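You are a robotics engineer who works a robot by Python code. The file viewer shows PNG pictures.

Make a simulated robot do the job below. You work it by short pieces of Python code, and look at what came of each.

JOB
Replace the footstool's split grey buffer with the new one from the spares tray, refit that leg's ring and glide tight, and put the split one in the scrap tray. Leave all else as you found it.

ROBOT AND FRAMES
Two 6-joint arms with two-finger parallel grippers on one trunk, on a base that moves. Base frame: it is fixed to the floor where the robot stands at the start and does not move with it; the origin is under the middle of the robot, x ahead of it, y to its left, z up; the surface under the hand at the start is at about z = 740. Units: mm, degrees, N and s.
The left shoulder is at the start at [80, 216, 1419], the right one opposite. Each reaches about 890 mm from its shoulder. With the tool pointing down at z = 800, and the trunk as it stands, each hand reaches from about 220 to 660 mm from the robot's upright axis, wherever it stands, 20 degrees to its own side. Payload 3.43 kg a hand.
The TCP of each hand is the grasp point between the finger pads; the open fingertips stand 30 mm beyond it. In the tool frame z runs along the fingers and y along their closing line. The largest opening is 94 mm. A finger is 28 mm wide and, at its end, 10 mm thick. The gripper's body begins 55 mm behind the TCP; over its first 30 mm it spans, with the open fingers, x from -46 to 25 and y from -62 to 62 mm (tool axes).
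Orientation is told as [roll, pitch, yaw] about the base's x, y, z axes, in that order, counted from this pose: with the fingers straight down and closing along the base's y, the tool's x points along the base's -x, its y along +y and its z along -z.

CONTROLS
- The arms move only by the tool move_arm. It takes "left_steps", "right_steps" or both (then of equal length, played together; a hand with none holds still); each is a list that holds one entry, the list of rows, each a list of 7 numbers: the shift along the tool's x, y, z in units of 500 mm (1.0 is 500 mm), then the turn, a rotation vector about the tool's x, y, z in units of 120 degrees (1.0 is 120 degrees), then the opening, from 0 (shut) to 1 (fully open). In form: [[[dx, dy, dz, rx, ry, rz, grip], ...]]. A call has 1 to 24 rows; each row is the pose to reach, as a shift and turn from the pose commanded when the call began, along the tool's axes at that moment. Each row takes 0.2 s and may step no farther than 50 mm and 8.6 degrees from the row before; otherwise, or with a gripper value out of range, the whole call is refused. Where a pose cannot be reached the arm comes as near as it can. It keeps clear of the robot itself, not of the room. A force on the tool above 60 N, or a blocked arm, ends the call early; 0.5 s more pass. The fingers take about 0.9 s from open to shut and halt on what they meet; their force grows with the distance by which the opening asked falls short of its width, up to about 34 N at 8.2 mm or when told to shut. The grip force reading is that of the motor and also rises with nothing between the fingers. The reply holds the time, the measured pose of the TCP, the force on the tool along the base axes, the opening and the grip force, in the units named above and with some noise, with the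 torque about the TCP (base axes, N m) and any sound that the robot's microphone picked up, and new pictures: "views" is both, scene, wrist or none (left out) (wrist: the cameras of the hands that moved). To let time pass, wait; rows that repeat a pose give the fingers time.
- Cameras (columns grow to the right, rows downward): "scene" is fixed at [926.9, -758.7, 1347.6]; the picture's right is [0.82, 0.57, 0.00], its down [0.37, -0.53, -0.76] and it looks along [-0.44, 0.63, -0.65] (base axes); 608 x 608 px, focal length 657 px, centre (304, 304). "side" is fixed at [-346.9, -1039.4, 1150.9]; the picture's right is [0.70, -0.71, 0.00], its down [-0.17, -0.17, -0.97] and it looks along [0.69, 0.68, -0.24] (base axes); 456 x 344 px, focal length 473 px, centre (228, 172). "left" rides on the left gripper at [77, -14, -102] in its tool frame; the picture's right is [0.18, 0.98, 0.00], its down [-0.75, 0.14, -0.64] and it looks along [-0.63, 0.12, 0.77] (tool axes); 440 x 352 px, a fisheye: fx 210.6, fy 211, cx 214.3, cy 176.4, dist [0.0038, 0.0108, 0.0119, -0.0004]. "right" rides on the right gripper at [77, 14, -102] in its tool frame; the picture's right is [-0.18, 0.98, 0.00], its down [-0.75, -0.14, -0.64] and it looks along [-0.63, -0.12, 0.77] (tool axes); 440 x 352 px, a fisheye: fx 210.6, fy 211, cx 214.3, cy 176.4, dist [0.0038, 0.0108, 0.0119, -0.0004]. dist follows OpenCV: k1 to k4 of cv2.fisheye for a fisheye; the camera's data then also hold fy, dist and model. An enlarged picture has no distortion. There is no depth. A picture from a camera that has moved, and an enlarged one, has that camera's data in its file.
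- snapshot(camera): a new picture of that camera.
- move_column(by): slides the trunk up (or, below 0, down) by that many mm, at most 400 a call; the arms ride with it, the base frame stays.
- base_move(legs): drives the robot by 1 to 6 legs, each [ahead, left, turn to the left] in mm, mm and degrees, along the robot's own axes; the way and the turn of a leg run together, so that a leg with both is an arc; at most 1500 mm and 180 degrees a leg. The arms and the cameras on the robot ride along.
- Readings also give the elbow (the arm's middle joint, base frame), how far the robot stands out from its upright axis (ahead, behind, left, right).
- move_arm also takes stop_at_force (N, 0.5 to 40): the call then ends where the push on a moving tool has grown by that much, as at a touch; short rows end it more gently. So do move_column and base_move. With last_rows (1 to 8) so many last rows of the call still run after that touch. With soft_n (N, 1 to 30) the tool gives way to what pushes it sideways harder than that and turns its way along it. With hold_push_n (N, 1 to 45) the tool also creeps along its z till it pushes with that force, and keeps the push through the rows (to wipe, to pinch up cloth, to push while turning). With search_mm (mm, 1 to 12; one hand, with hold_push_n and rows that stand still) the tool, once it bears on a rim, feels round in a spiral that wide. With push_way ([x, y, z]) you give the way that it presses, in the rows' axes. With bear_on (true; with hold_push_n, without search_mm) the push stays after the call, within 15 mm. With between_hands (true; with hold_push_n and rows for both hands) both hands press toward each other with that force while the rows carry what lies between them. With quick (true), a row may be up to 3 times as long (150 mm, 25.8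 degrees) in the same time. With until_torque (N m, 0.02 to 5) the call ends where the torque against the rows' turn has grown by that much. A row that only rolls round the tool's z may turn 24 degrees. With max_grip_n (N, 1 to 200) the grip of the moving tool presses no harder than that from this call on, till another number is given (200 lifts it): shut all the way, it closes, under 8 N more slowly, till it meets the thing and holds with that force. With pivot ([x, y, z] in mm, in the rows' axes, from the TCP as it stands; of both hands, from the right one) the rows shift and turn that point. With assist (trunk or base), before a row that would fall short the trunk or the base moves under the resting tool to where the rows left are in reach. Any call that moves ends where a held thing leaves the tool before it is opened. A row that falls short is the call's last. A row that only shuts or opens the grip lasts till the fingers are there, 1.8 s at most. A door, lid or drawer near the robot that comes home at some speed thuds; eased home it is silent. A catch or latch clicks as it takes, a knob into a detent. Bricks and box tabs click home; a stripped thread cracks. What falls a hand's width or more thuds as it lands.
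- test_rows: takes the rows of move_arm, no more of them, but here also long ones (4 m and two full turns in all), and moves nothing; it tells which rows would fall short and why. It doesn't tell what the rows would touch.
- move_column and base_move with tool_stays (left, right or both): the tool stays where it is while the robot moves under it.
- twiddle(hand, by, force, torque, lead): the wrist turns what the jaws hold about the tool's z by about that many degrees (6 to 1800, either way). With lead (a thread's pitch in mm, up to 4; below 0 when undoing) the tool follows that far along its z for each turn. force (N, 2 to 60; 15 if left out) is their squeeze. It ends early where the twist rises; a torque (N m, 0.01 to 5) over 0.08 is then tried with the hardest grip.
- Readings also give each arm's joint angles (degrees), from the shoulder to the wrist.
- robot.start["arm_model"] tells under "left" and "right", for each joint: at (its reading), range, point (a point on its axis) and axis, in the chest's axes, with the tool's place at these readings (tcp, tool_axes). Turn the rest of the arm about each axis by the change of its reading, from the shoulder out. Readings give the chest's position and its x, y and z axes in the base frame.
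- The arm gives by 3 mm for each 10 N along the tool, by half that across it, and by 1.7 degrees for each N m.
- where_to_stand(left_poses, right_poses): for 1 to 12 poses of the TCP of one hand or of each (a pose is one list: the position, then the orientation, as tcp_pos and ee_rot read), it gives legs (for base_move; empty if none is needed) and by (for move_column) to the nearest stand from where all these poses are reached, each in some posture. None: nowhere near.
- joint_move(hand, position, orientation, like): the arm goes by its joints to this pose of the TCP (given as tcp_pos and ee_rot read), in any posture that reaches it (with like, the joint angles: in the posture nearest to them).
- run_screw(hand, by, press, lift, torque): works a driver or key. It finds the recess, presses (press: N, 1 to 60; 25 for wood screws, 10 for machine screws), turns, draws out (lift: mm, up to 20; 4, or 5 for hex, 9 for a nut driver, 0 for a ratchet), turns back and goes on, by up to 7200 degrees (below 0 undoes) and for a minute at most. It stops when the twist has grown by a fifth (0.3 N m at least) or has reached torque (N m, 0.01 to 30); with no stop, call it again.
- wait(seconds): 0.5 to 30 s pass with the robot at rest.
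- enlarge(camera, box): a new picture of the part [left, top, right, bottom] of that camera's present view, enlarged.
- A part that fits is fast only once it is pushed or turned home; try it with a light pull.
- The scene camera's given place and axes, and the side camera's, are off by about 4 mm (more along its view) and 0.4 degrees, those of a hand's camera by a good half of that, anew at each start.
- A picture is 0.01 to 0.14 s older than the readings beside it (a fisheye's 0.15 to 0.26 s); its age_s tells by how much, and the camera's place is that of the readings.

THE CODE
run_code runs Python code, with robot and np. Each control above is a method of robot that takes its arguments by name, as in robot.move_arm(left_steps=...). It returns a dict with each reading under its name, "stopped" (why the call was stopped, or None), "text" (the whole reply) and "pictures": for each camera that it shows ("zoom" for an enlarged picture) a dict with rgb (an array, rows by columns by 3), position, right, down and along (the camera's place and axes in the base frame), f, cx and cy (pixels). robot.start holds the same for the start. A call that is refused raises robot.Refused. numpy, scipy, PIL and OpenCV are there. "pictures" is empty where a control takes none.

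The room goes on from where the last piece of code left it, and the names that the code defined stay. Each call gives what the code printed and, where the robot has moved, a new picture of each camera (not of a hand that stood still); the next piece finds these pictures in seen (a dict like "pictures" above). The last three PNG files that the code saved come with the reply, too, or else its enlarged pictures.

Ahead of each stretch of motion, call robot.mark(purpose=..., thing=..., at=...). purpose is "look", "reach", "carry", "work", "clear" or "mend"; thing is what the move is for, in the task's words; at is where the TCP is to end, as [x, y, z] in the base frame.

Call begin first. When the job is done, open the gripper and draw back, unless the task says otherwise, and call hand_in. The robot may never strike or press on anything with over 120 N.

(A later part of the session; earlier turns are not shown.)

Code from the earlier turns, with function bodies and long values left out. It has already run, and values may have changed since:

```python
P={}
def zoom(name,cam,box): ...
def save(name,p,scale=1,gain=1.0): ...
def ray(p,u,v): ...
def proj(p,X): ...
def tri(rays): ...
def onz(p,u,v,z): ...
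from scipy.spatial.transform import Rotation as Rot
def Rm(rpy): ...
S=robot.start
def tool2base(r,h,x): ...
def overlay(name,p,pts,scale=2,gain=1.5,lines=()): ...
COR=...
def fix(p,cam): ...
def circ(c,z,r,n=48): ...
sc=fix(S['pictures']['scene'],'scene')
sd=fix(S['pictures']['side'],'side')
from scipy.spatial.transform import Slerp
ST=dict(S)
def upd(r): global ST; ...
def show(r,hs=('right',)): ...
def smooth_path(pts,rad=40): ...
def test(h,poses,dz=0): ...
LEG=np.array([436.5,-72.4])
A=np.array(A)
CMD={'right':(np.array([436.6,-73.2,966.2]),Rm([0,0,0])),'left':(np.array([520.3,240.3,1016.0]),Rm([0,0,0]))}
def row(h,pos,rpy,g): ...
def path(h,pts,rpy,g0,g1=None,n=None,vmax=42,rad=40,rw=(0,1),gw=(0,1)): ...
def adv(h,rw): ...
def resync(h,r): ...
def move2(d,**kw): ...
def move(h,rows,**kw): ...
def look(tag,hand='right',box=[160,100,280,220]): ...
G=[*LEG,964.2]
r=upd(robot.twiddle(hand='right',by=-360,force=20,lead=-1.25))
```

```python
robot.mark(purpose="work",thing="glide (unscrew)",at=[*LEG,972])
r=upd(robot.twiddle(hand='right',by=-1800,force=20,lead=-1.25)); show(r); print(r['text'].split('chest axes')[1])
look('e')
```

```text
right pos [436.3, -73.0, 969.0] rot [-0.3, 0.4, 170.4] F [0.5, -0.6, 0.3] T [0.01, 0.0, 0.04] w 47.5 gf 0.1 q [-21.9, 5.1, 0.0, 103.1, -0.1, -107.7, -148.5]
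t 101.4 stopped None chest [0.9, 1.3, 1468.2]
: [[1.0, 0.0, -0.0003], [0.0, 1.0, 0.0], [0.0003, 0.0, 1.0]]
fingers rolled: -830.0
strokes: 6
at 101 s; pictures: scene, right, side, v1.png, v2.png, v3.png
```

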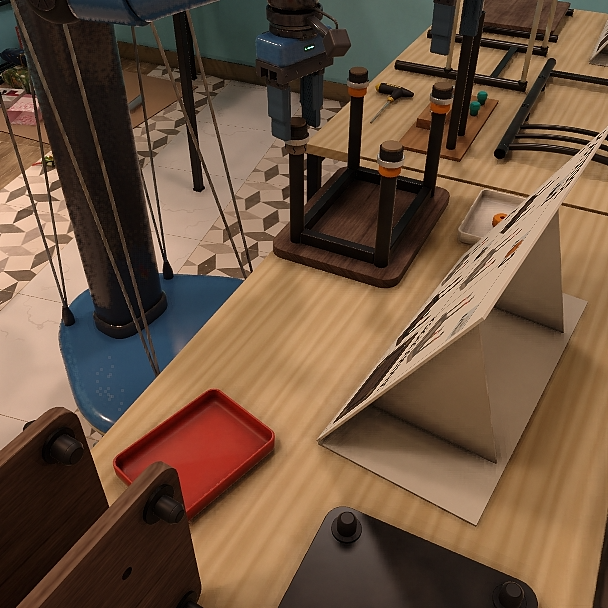

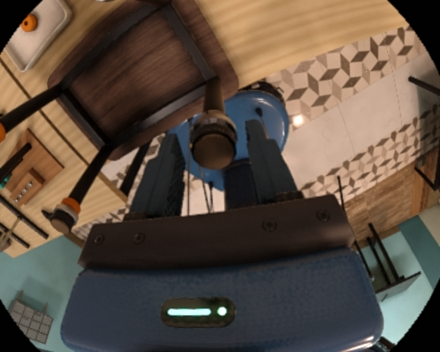

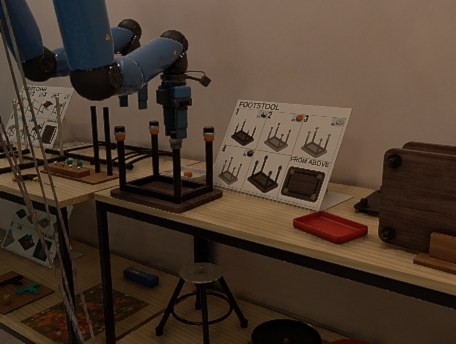

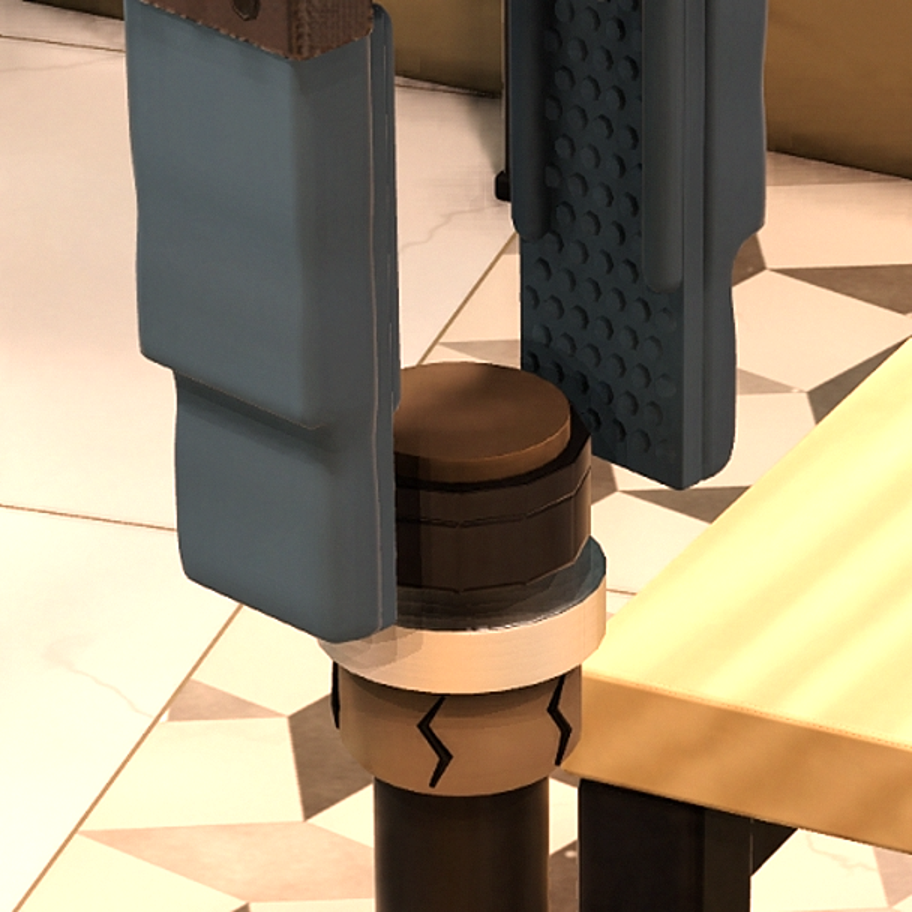

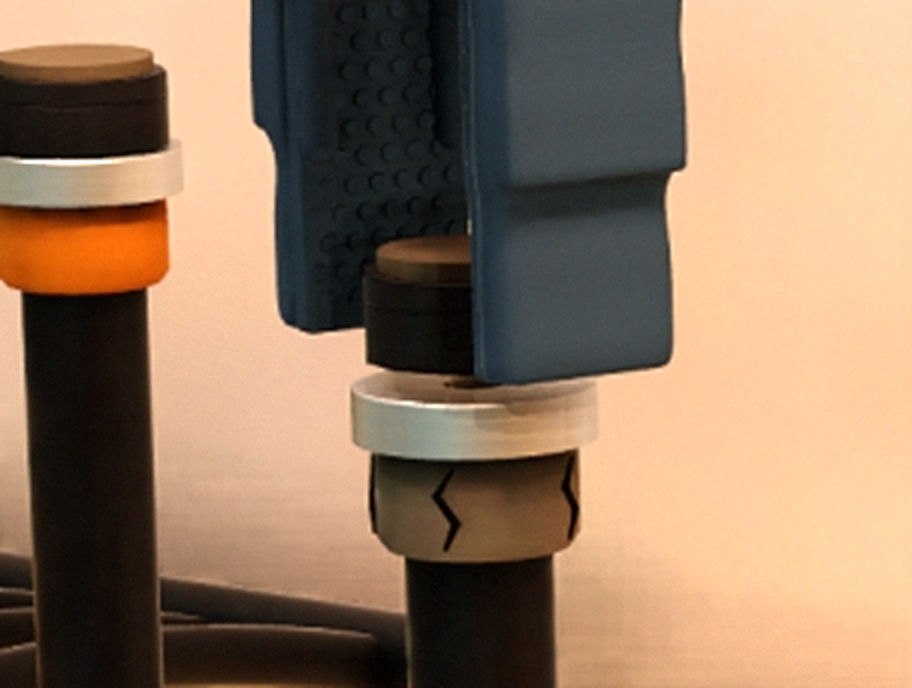

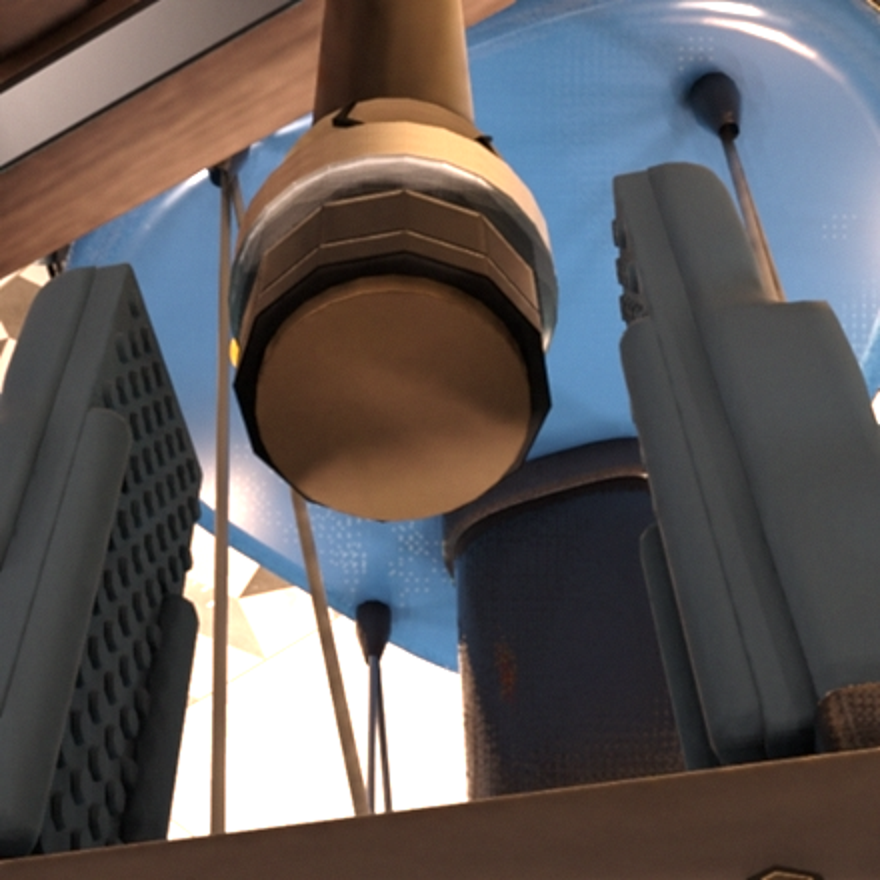

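```python
robot.mark(purpose="work",thing="glide (unscrew)",at=[*LEG,972])
r=upd(robot.twiddle(hand='right',by=-1800,force=20,lead=-1.25)); show(r); print(r['text'].split('chest axes')[1])
look('f')
```

```text
right pos [435.3, -73.6, 974.8] rot [-0.4, 0.2, 170.8] F [0.3, 0.4, -0.4] T [-0.03, 0.01, 0.0] w 30.4 gf 19.5 q [-21.8, 5.2, 0.0, 104.2, 0.1, -109.1, -148.9]
t 130.9 stopped it has come off its thread and is still held chest [0.9, 1.3, 1468.2]
: [[1.0, 0.0, -0.0002], [0.0, 1.0, 0.0], [0.0002, 0.0, 1.0]]
fingers rolled: -360.0
strokes: 3
stopped: it has come off its thread and is still held
at 131 s; pictures: scene, right, side, v1.png, v2.png, v3.png
```

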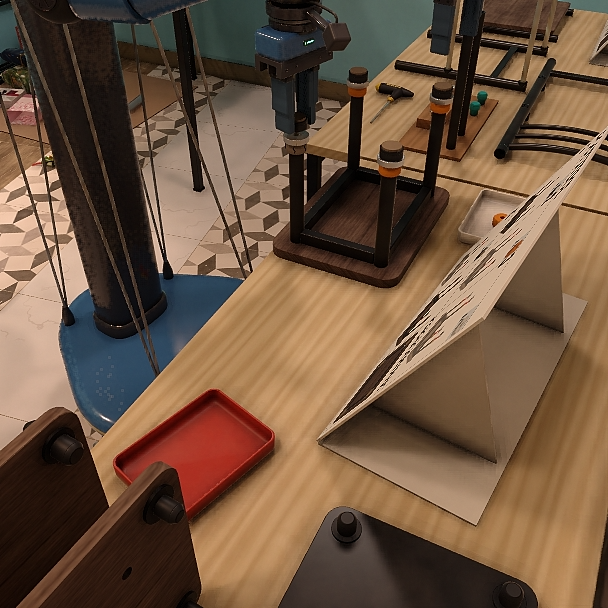

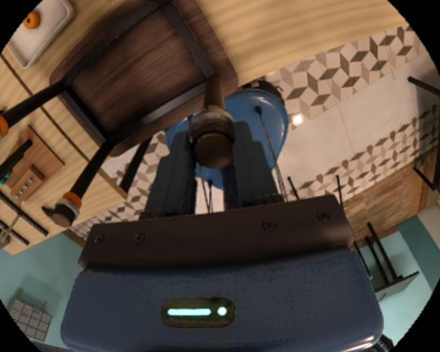

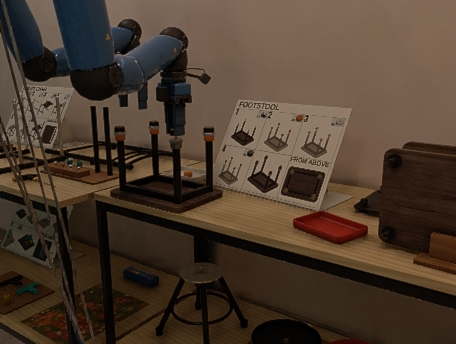

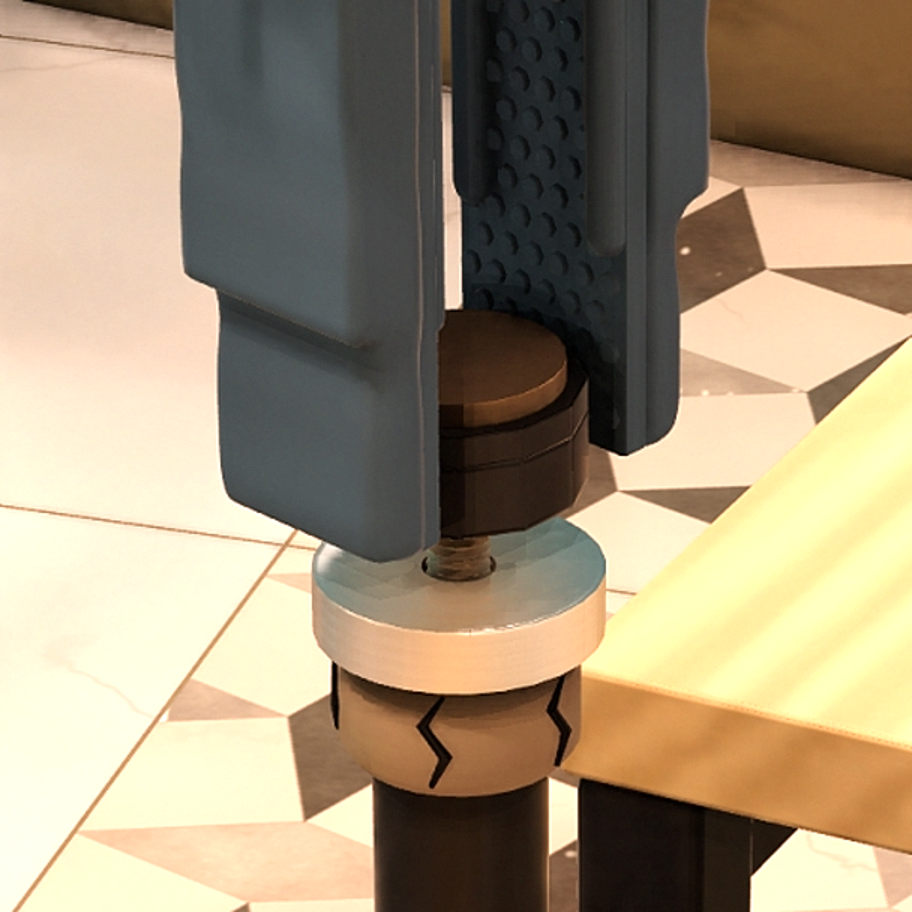

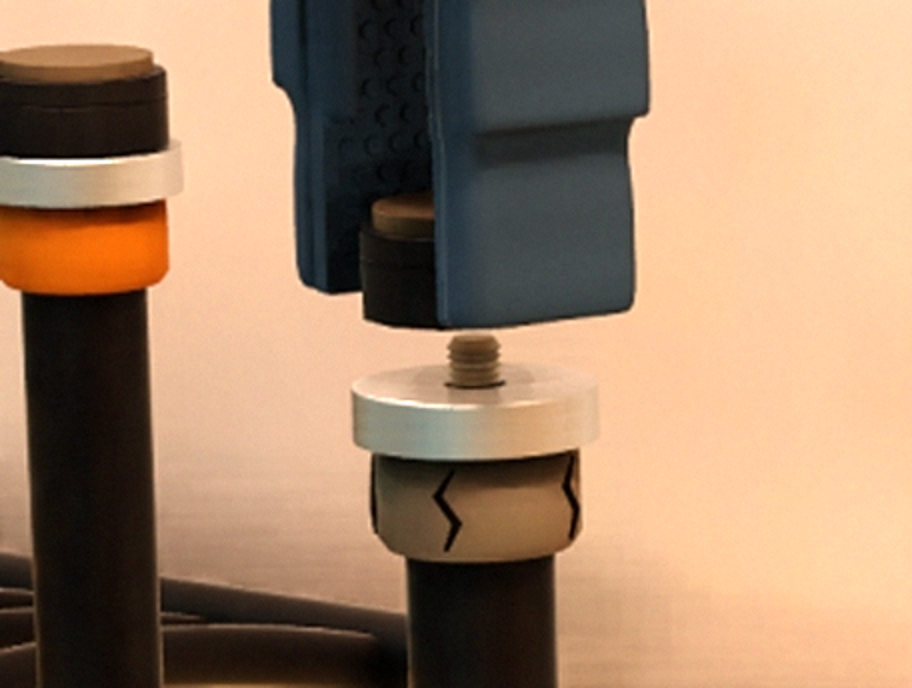

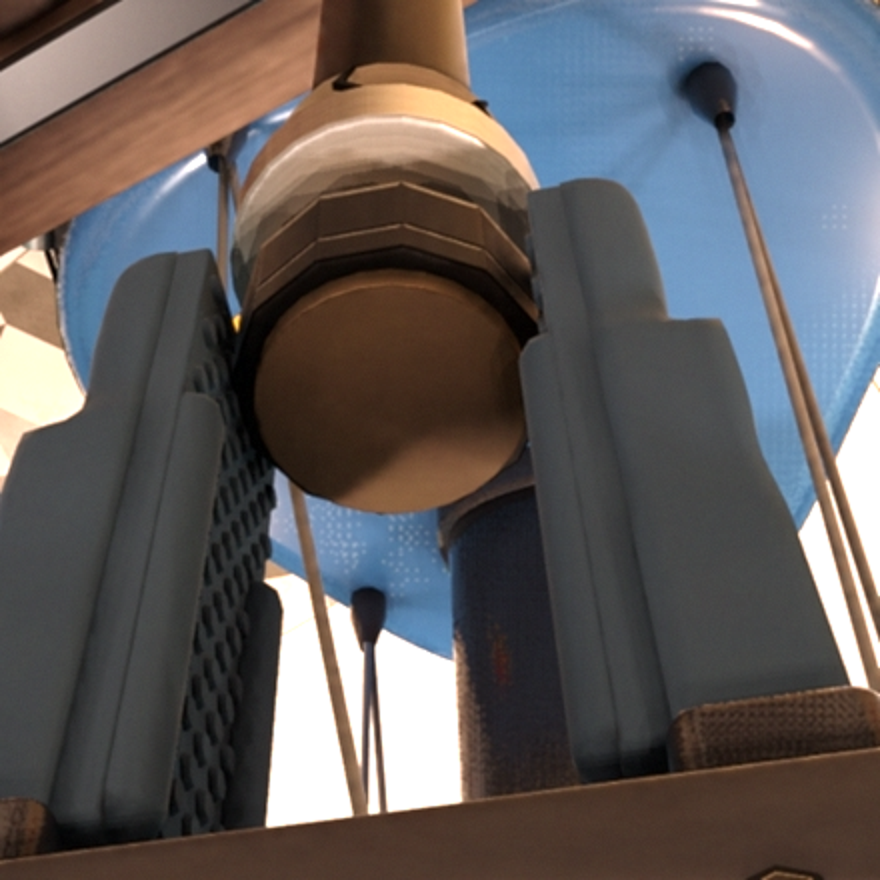

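```python
CMD['right']=(np.array([436.3,-73.0,974.5]),Rm([-0.3,0.2,170.6]))
GS=np.array([520.,-272.]); YAW=55
robot.mark(purpose="carry",thing="glide",at=[*GS,771.5])
rows=path('right',[[436.3,-73.0,1000],[505,-235,985],[*GS,900],[*GS,779]],[0,0,YAW],0.0,n=22,rad=60)
print(robot.test_rows(right_steps=[rows])['text'])
r=move('right',rows)
p=zoom('h1','scene',[215,285,295,365]); save('v1',p,1.5,1.3)
print(proj(sc,[*GS,745]),proj(sd,[*GS,745]))
u,v=proj(sd,[*GS,752]); p=zoom('h2','side',[u-25,v-19,u+25,v+19]); save('v2',p,2,2)
```

```text
every row is in reach
right cmd [ 520. -272.  779.]
right pos [520.1, -273.0, 780.8] rot [-0.1, 0.1, 55.0] F [0.3, -0.3, -0.3] T [-0.04, 0.01, 0.0] w 30.2 gf 33.3 q [7.2, 21.0, 0.0, 46.1, -0.2, -67.2, -62.3]
t 135.5 stopped None chest [1.0, 1.1, 1468.2]
["right joints allow a turn about the tool's z of: [230.0, -110.0]"]
[261.72 338.79] [252.18 216.89]
at 136 s; pictures: scene, right, side, v1.png, v2.png
```

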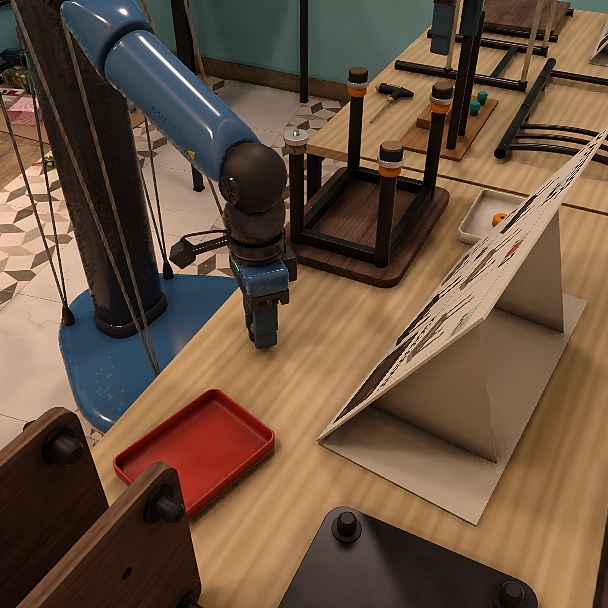

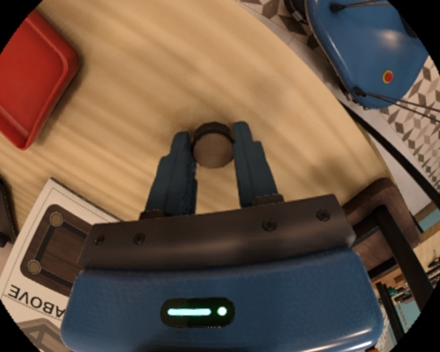

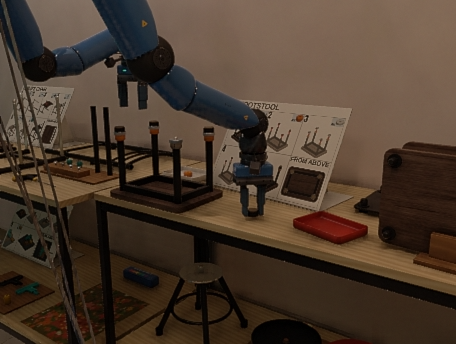

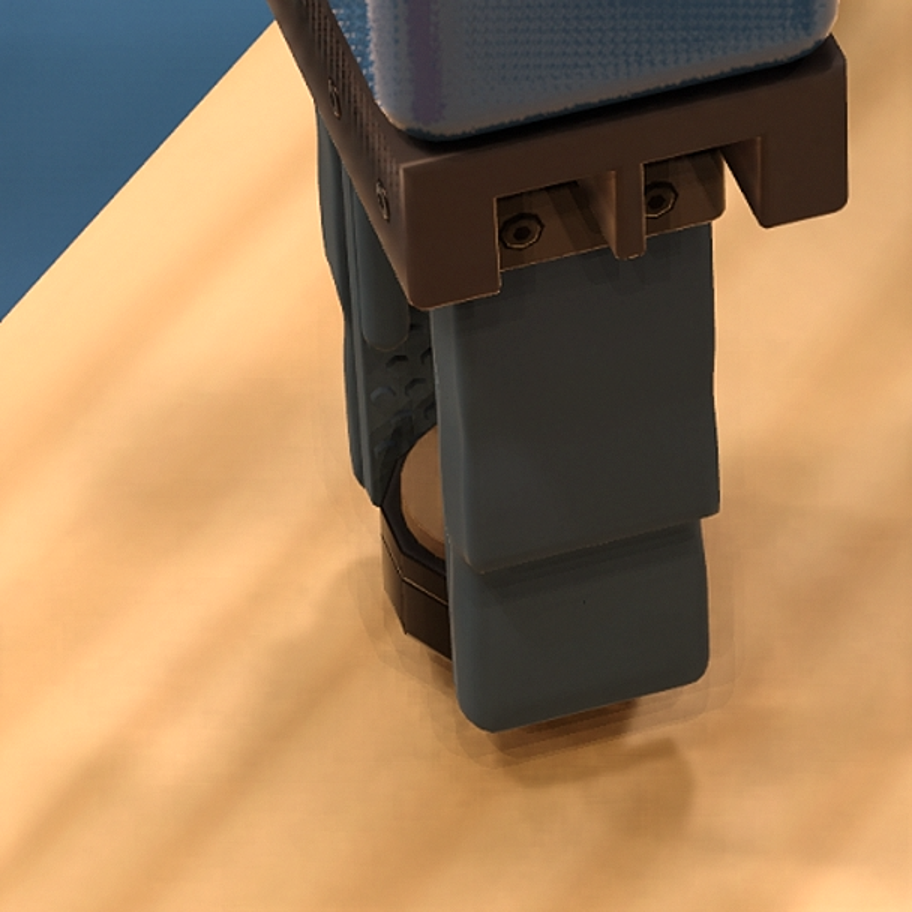

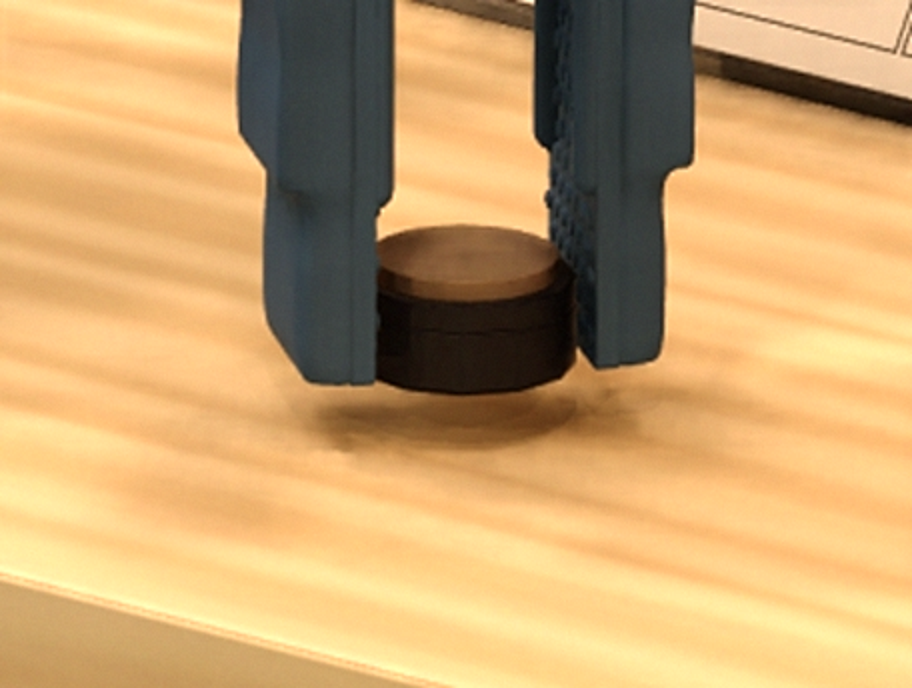

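```python
rows=[row('right',[*GS,z],[0,0,YAW],0.0) for z in (775.5,773,771.5,770,769,768)]
keep=CMD['right']
r=move('right',rows,stop_at_force=2.5)
u,v=proj(sd,[*GS,752]); p=zoom('h3','side',[u-25,v-19,u+25,v+19]); save('v3',p,2,2)
look('i',None)
```

```text
right cmd [ 519.8 -270.8  772.2]
right pos [519.8, -270.8, 772.2] rot [0.0, 0.1, 55.0] F [-0.4, -0.7, 2.8] T [0.0, -0.01, 0.03] w 30.2 gf 33.0 q [7.2, 22.6, 0.0, 41.6, -0.2, -64.3, -62.2]
t 137.3 stopped stopped in row 6 (right hand): the force on the tool changed by as much as was asked; the commanded pose now lies on the row's line, as far along as the tool got chest [0.7, 1.3, 1468.2]
["right joints allow a turn about the tool's z of: [230.0, -110.0]", "stopped in row 6 (right hand): the force on the tool changed by as much as was asked; the commanded pose now lies on the row's line, as far along as the tool got"]
at 137 s; pictures: scene, right, side, v3.png, v1.png, v2.png
```

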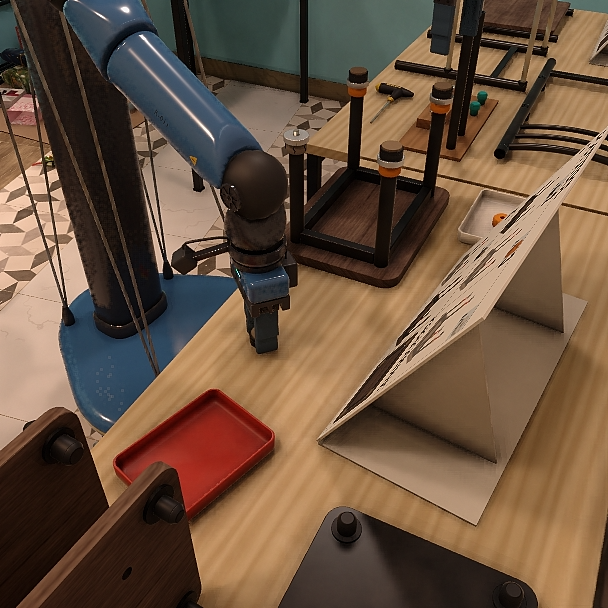

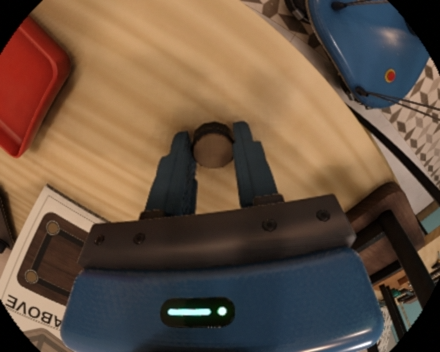

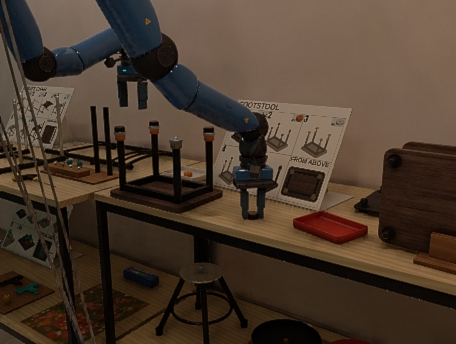

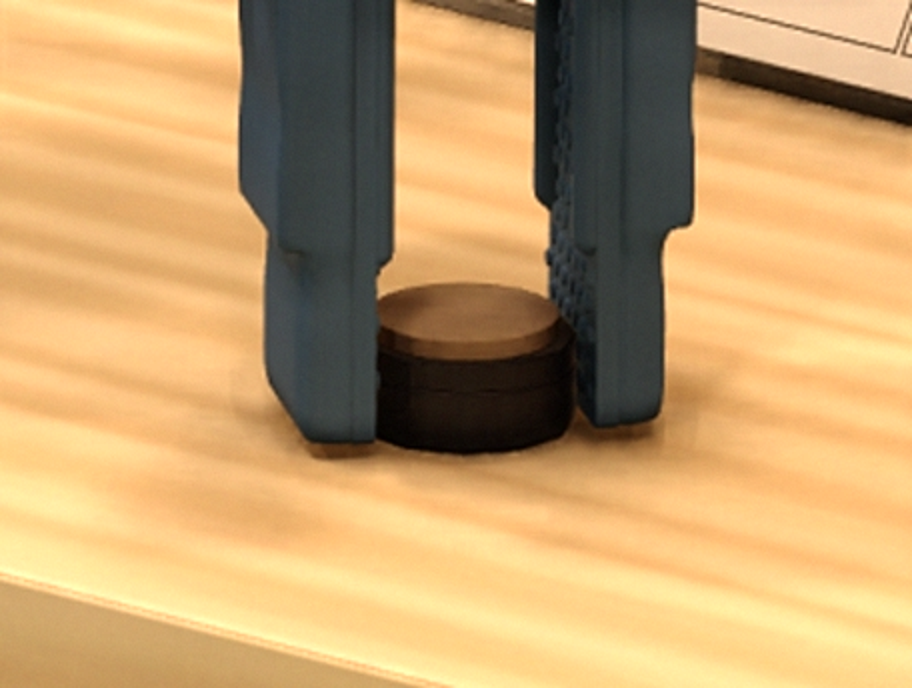

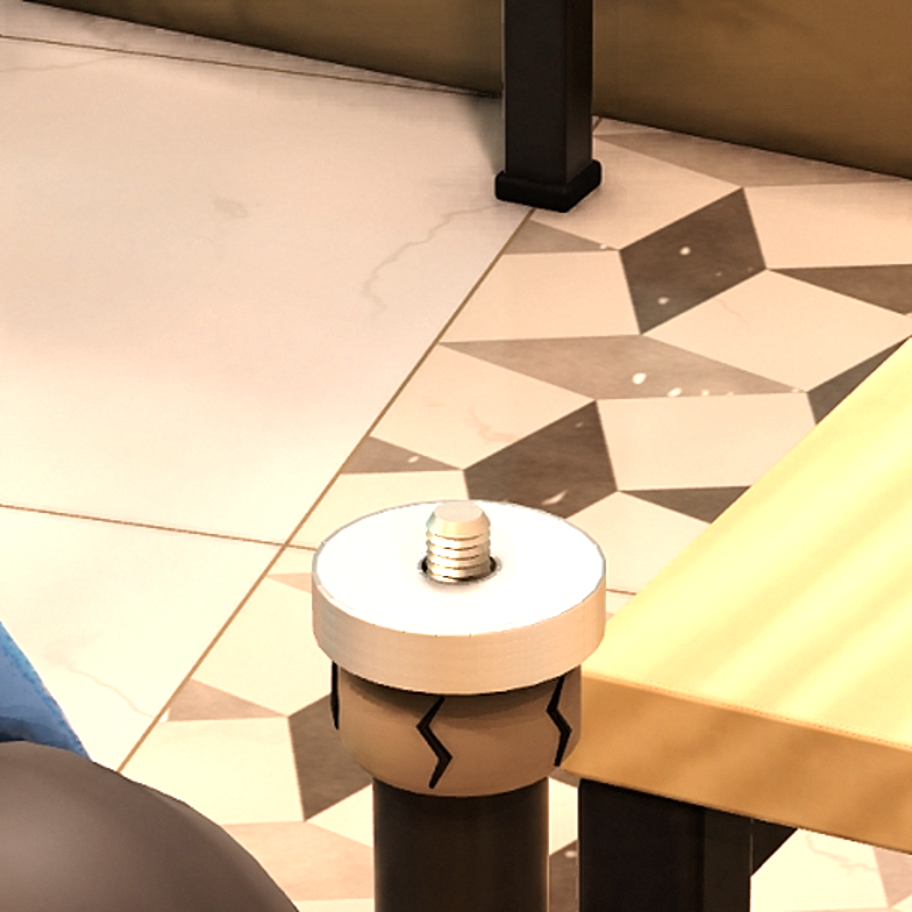

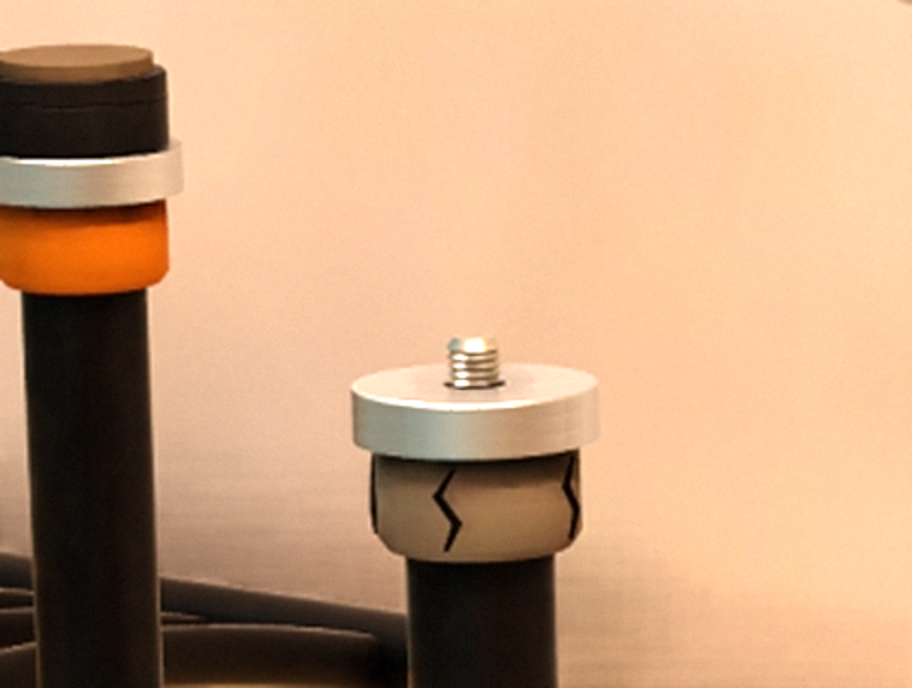

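```python
STUD,err=tri([ray(fix(P['i1'],'scene'),458.5/1.5,513/1.5),ray(fix(P['i2'],'side'),473/2,339/2)]); print(STUD,err)
CMD['right']=(np.array([*GS,771.4]),Rm([0,0,YAW])); GZ=771.6
robot.mark(purpose="clear",thing="glide",at=[*GS,771.6])
r=move('right',[row('right',[*GS,771.4],[0,0,YAW],0.53)])
LEG=STUD[:2].copy()
robot.mark(purpose="reach",thing="ring",at=[*LEG,955.8])
rows=path('right',[[*GS,900],[490,-215,992],[*LEG,996],[*LEG,955.8]],[0,0,YAW],0.53,0.56,n=16,rad=45)
r=move('right',rows)
look('j')
```

```text
[436.93 -72.71 942.02] [0.09, 0.09]
right cmd [ 520.  -272.   771.4]
right pos [520.0, -270.9, 771.8] rot [0.0, 0.1, 55.0] F [0.2, 0.2, 0.1] T [0.01, -0.01, 0.0] w 50.3 gf 0.0 q [7.2, 22.7, 0.0, 41.4, -0.2, -64.2, -62.2]
t 138.0 stopped None chest [1.0, 1.1, 1468.2]
["right joints allow a turn about the tool's z of: [230.0, -110.0]"]
right cmd [436.93 -72.71 955.8 ]
right pos [435.9, -71.7, 955.3] rot [0.0, -0.1, 55.0] F [0.7, 0.3, 0.2] T [-0.02, -0.01, -0.01] w 52.4 gf 0.1 q [-21.9, 4.8, 0.0, 100.9, 0.0, -105.8, -33.2]
t 141.8 stopped None chest [0.7, 1.4, 1468.2]
["right joints allow a turn about the tool's z of: [200.0, -130.0]"]
at 142 s; pictures: scene, right, side, v1.png, v2.png, v3.png
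```

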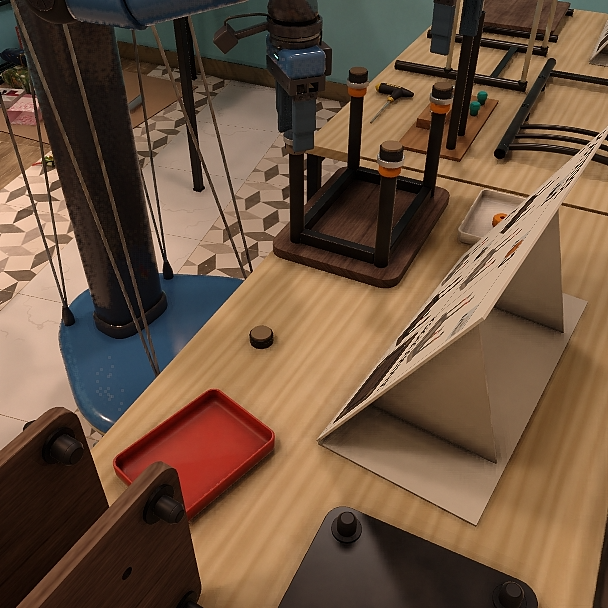

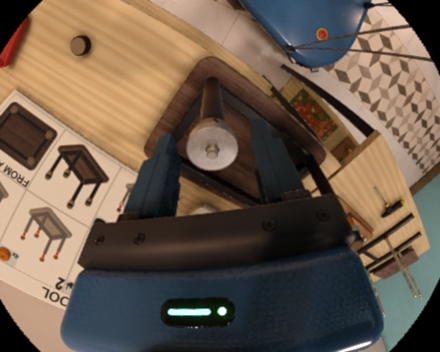

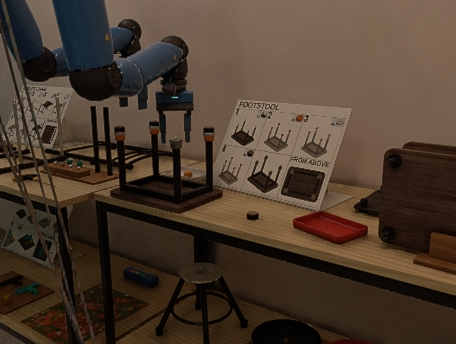

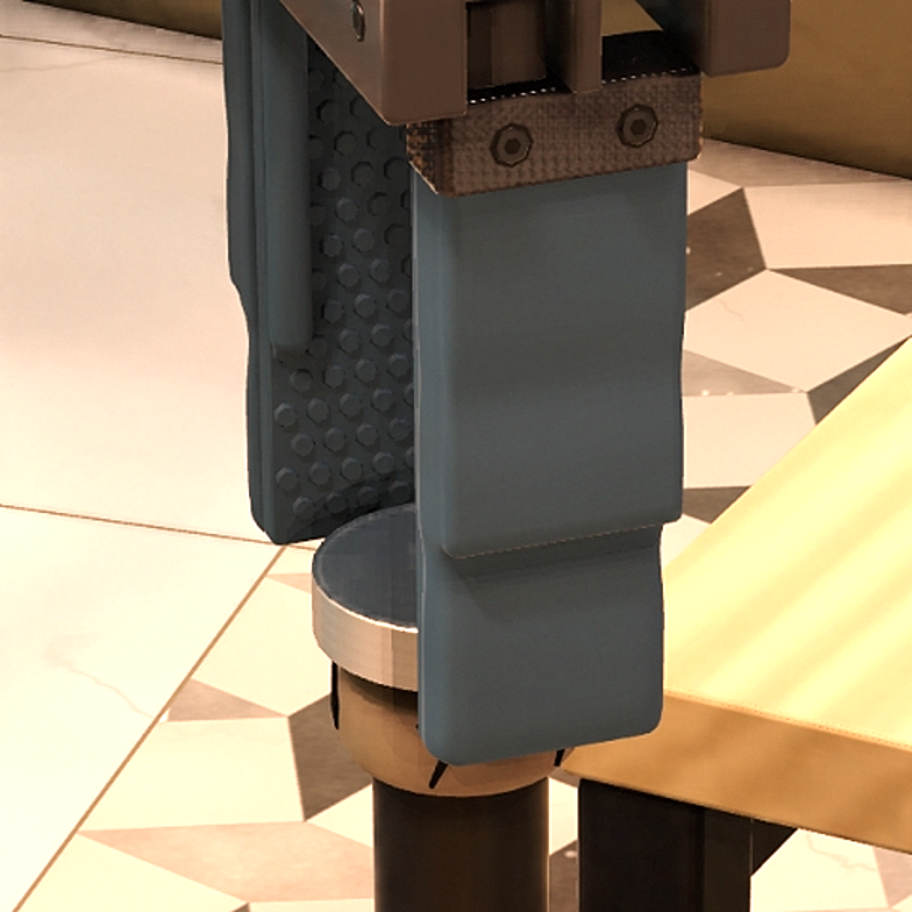

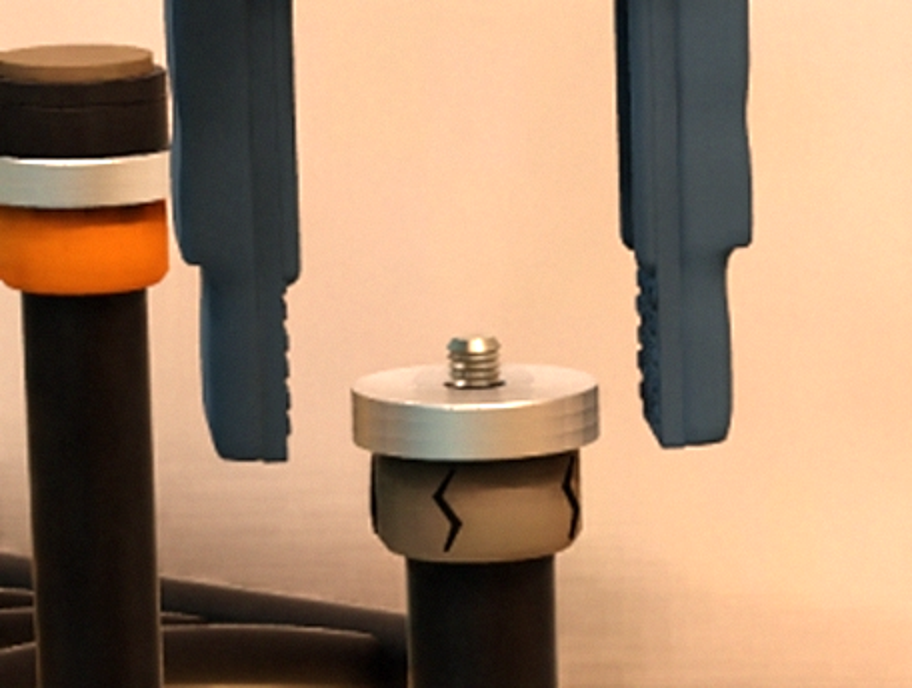

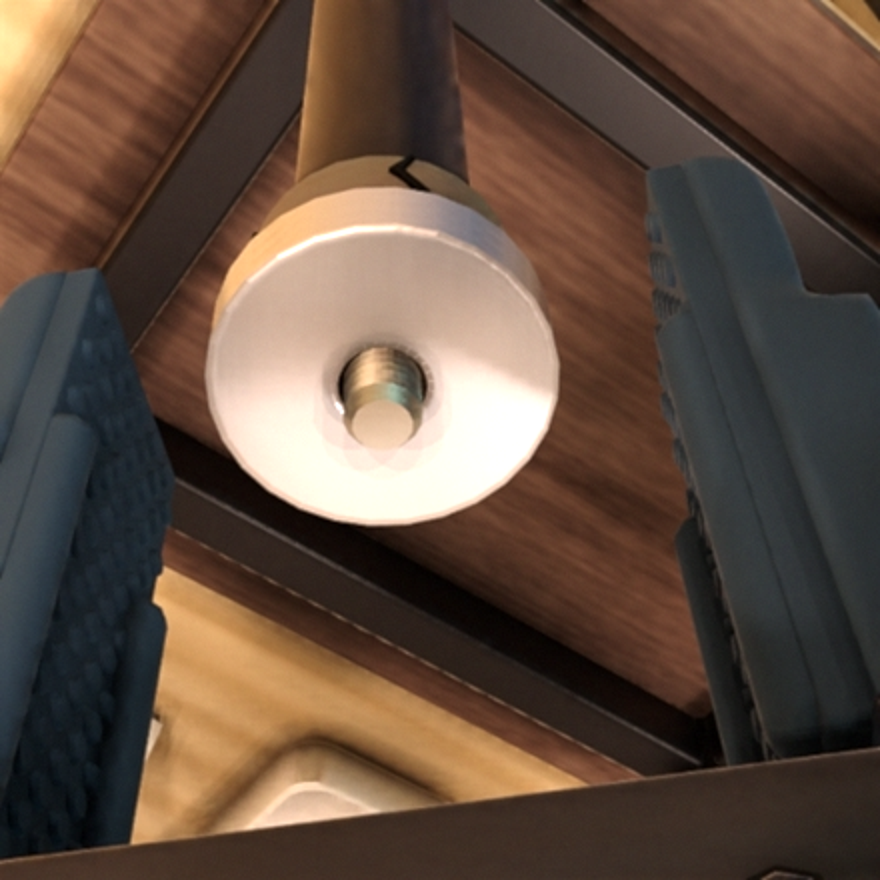

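```python
COR['scene']=COR['scene']-[0,0.0022]; COR['side']=COR['side']-[0,0.00202]
sc=fix(S['pictures']['scene'],'scene'); sd=fix(S['pictures']['side'],'side')
STUD,err=tri([ray(fix(P['i1'],'scene'),458.5/1.5,513/1.5),ray(fix(P['i2'],'side'),473/2,339/2)]); print(STUD,err)
RG=np.array([438.2,-73.0,956.6])
robot.mark(purpose="reach",thing="ring",at=list(RG))
r=move('right',[row('right',RG,[0,0,YAW],0.46),row('right',RG,[0,0,YAW],0.0)],max_grip_n=20)
look('k')
```

```text
[436.83 -72.61 939.62] [0.26, 0.26]
right cmd [438.2 -73.  956.6]
right pos [437.4, -74.3, 955.8] rot [0.0, 0.0, 55.0] F [-0.5, 0.1, 1.1] T [-0.01, 0.03, 0.01] w 35.2 gf 18.5 q [-21.7, 5.1, 0.0, 100.8, 0.0, -106.0, -33.4]
t 142.9 stopped None chest [0.7, 1.3, 1468.2]
["right joints allow a turn about the tool's z of: [200.0, -130.0]"]
at 143 s; pictures: scene, right, side, v1.png, v2.png, v3.png
```

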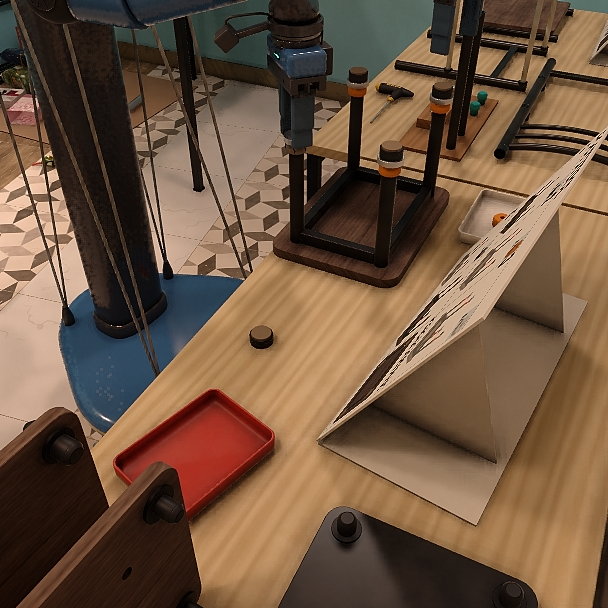

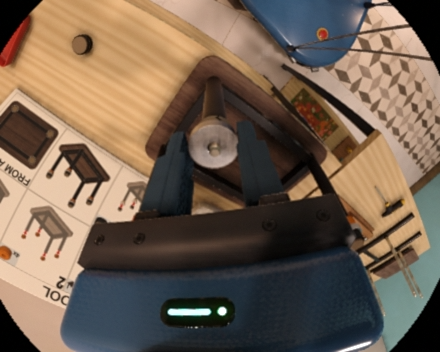

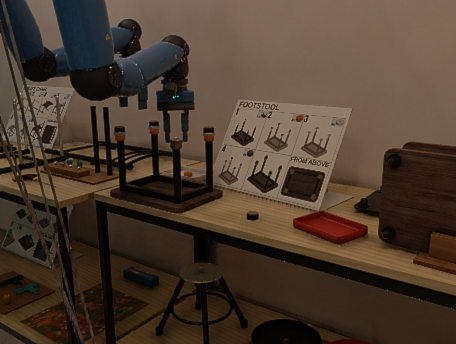

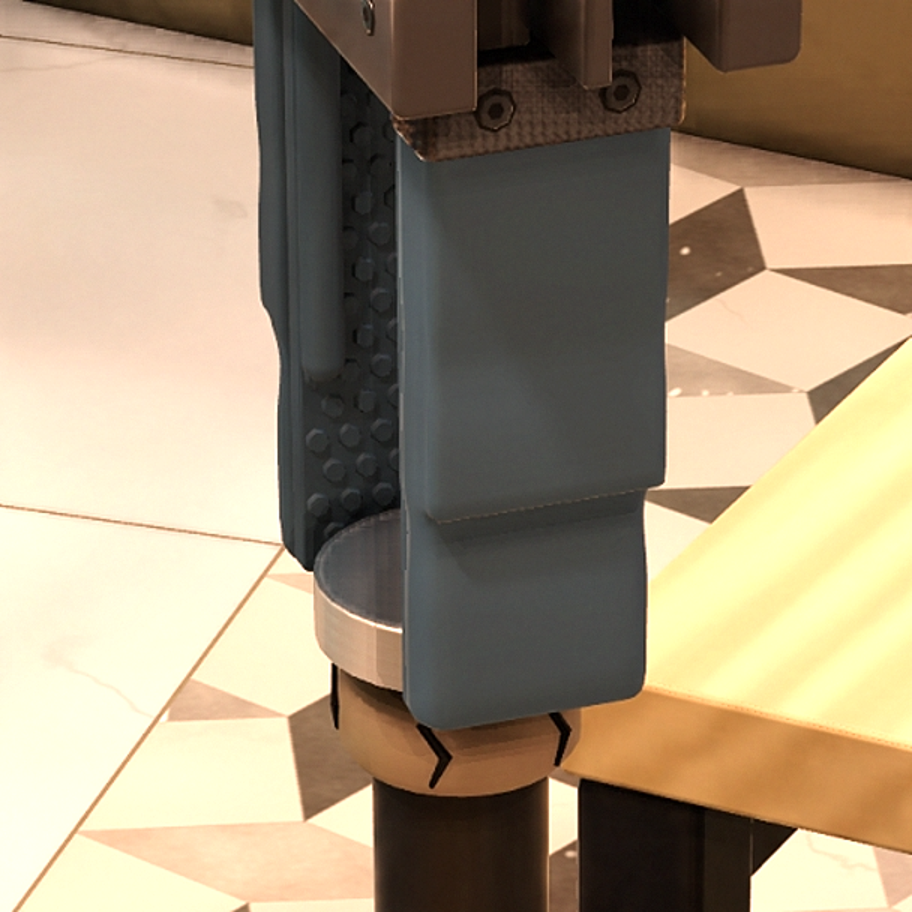

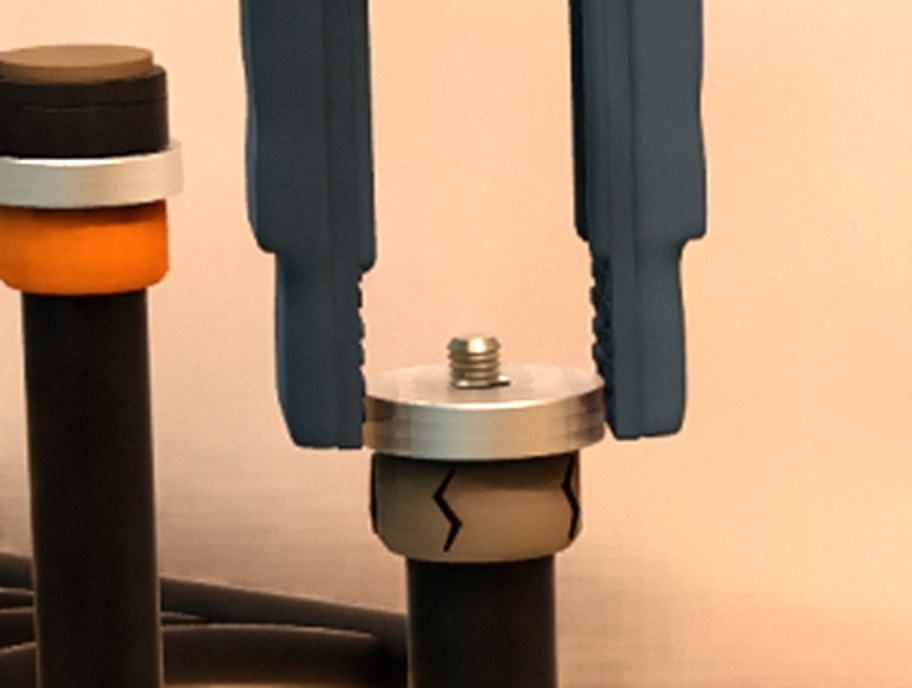

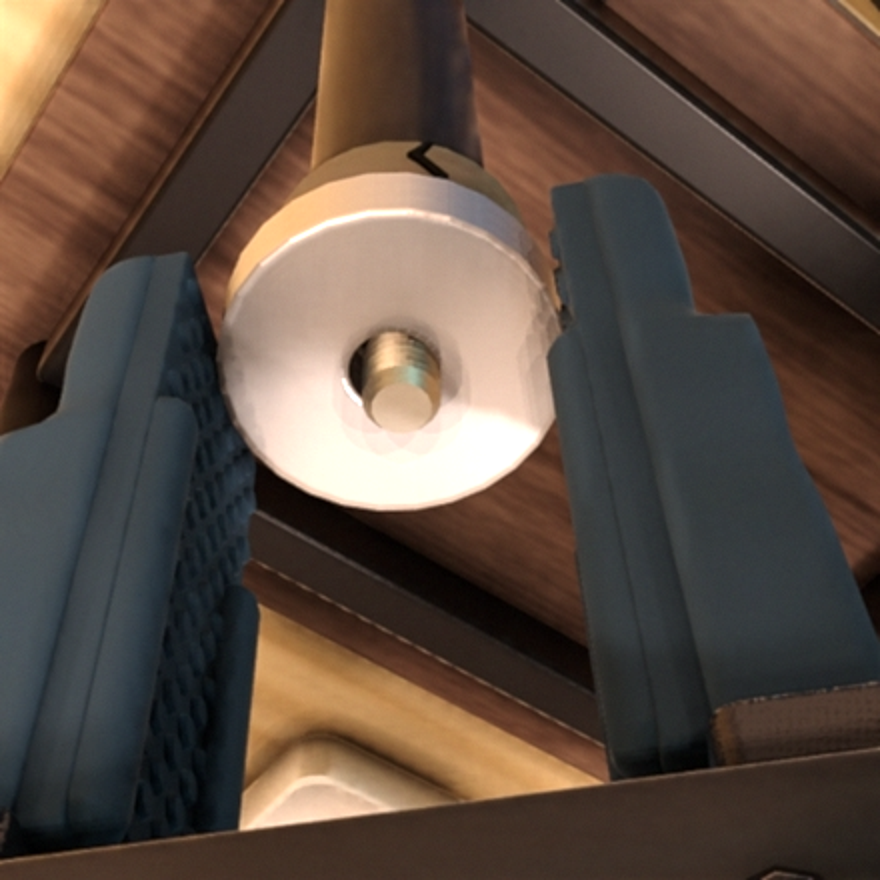

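```python
def rows_through(h,pts,rpy,g,speeds,rad=40,rpy0=None):
    # rows along a rounded path; speeds = step lengths (mm) at start, peak, end
    p0,R_0=CMD[h]; Q=smooth_path([p0]+list(pts),rad); s=np.r_[0,np.cumsum(np.linalg.norm(np.diff(Q,axis=0),axis=1))]
    return Q,s
RS=np.array([512.,-196.])
robot.mark(purpose="carry",thing="ring",at=[*RS,771.8])
up=np.array([437.8,-72.7])
rows=path('right',[[*up,978],[*up,1002],[488,-170,990],[*RS,900],[*RS,777]],[0,0,YAW],0.0,n=17,rad=40)
for rw in rows[:6]: print(CMD['right'][0]+CMD['right'][1]@np.array(rw[:3])*500)
r=move('right',rows)
rows=[row('right',[*RS,z],[0,0,YAW],0.0) for z in (774.5,772.5,771,770,769,768)]
r=move('right',rows,stop_at_force=2.5)
u,v=proj(sd,[*RS,748]); p=zoom('l3','side',[u-25,v-19,u+25,v+19]); save('v3',p,2,2)
look('l',None)
```

```text
[438.13 -72.95 960.17]
[437.96 -72.82 970.31]
[437.81 -72.71 986.13]
[443.69 -84.12 998.33]
[ 454.94 -105.92  997.87]
[ 467.54 -130.33  994.89]
right cmd [ 512. -196.  777.]
right pos [511.4, -195.2, 777.6] rot [0.0, 0.0, 55.0] F [-0.3, -0.2, -0.9] T [-0.01, 0.01, -0.03] w 35.2 gf 18.2 q [-2.6, 18.9, 0.0, 48.8, 0.0, -67.8, -52.5]
t 146.7 stopped None chest [0.8, 1.3, 1468.2]
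["right joints allow a turn about the tool's z of: [220.0, -120.0]"]
right cmd [ 511.6 -196.5  771.7]
right pos [511.6, -196.5, 771.7] rot [0.0, -0.1, 55.0] F [-0.8, 0.4, 1.2] T [-0.03, -0.02, -0.02] w 35.2 gf 18.5 q [-2.6, 19.8, 0.0, 46.0, 0.0, -65.9, -52.5]
t 148.3 stopped stopped in row 6 (right hand): the force on the tool changed by as much as was asked; the commanded pose now lies on the row's line, as far along as the tool got chest [0.7, 1.1, 1468.2]
["right joints allow a turn about the tool's z of: [220.0, -120.0]", "stopped in row 6 (right hand): the force on the tool changed by as much as was asked; the commanded pose now lies on the row's line, as far along as the tool got"]
at 148 s; pictures: scene, right, side, v3.png, v1.png, v2.png
```

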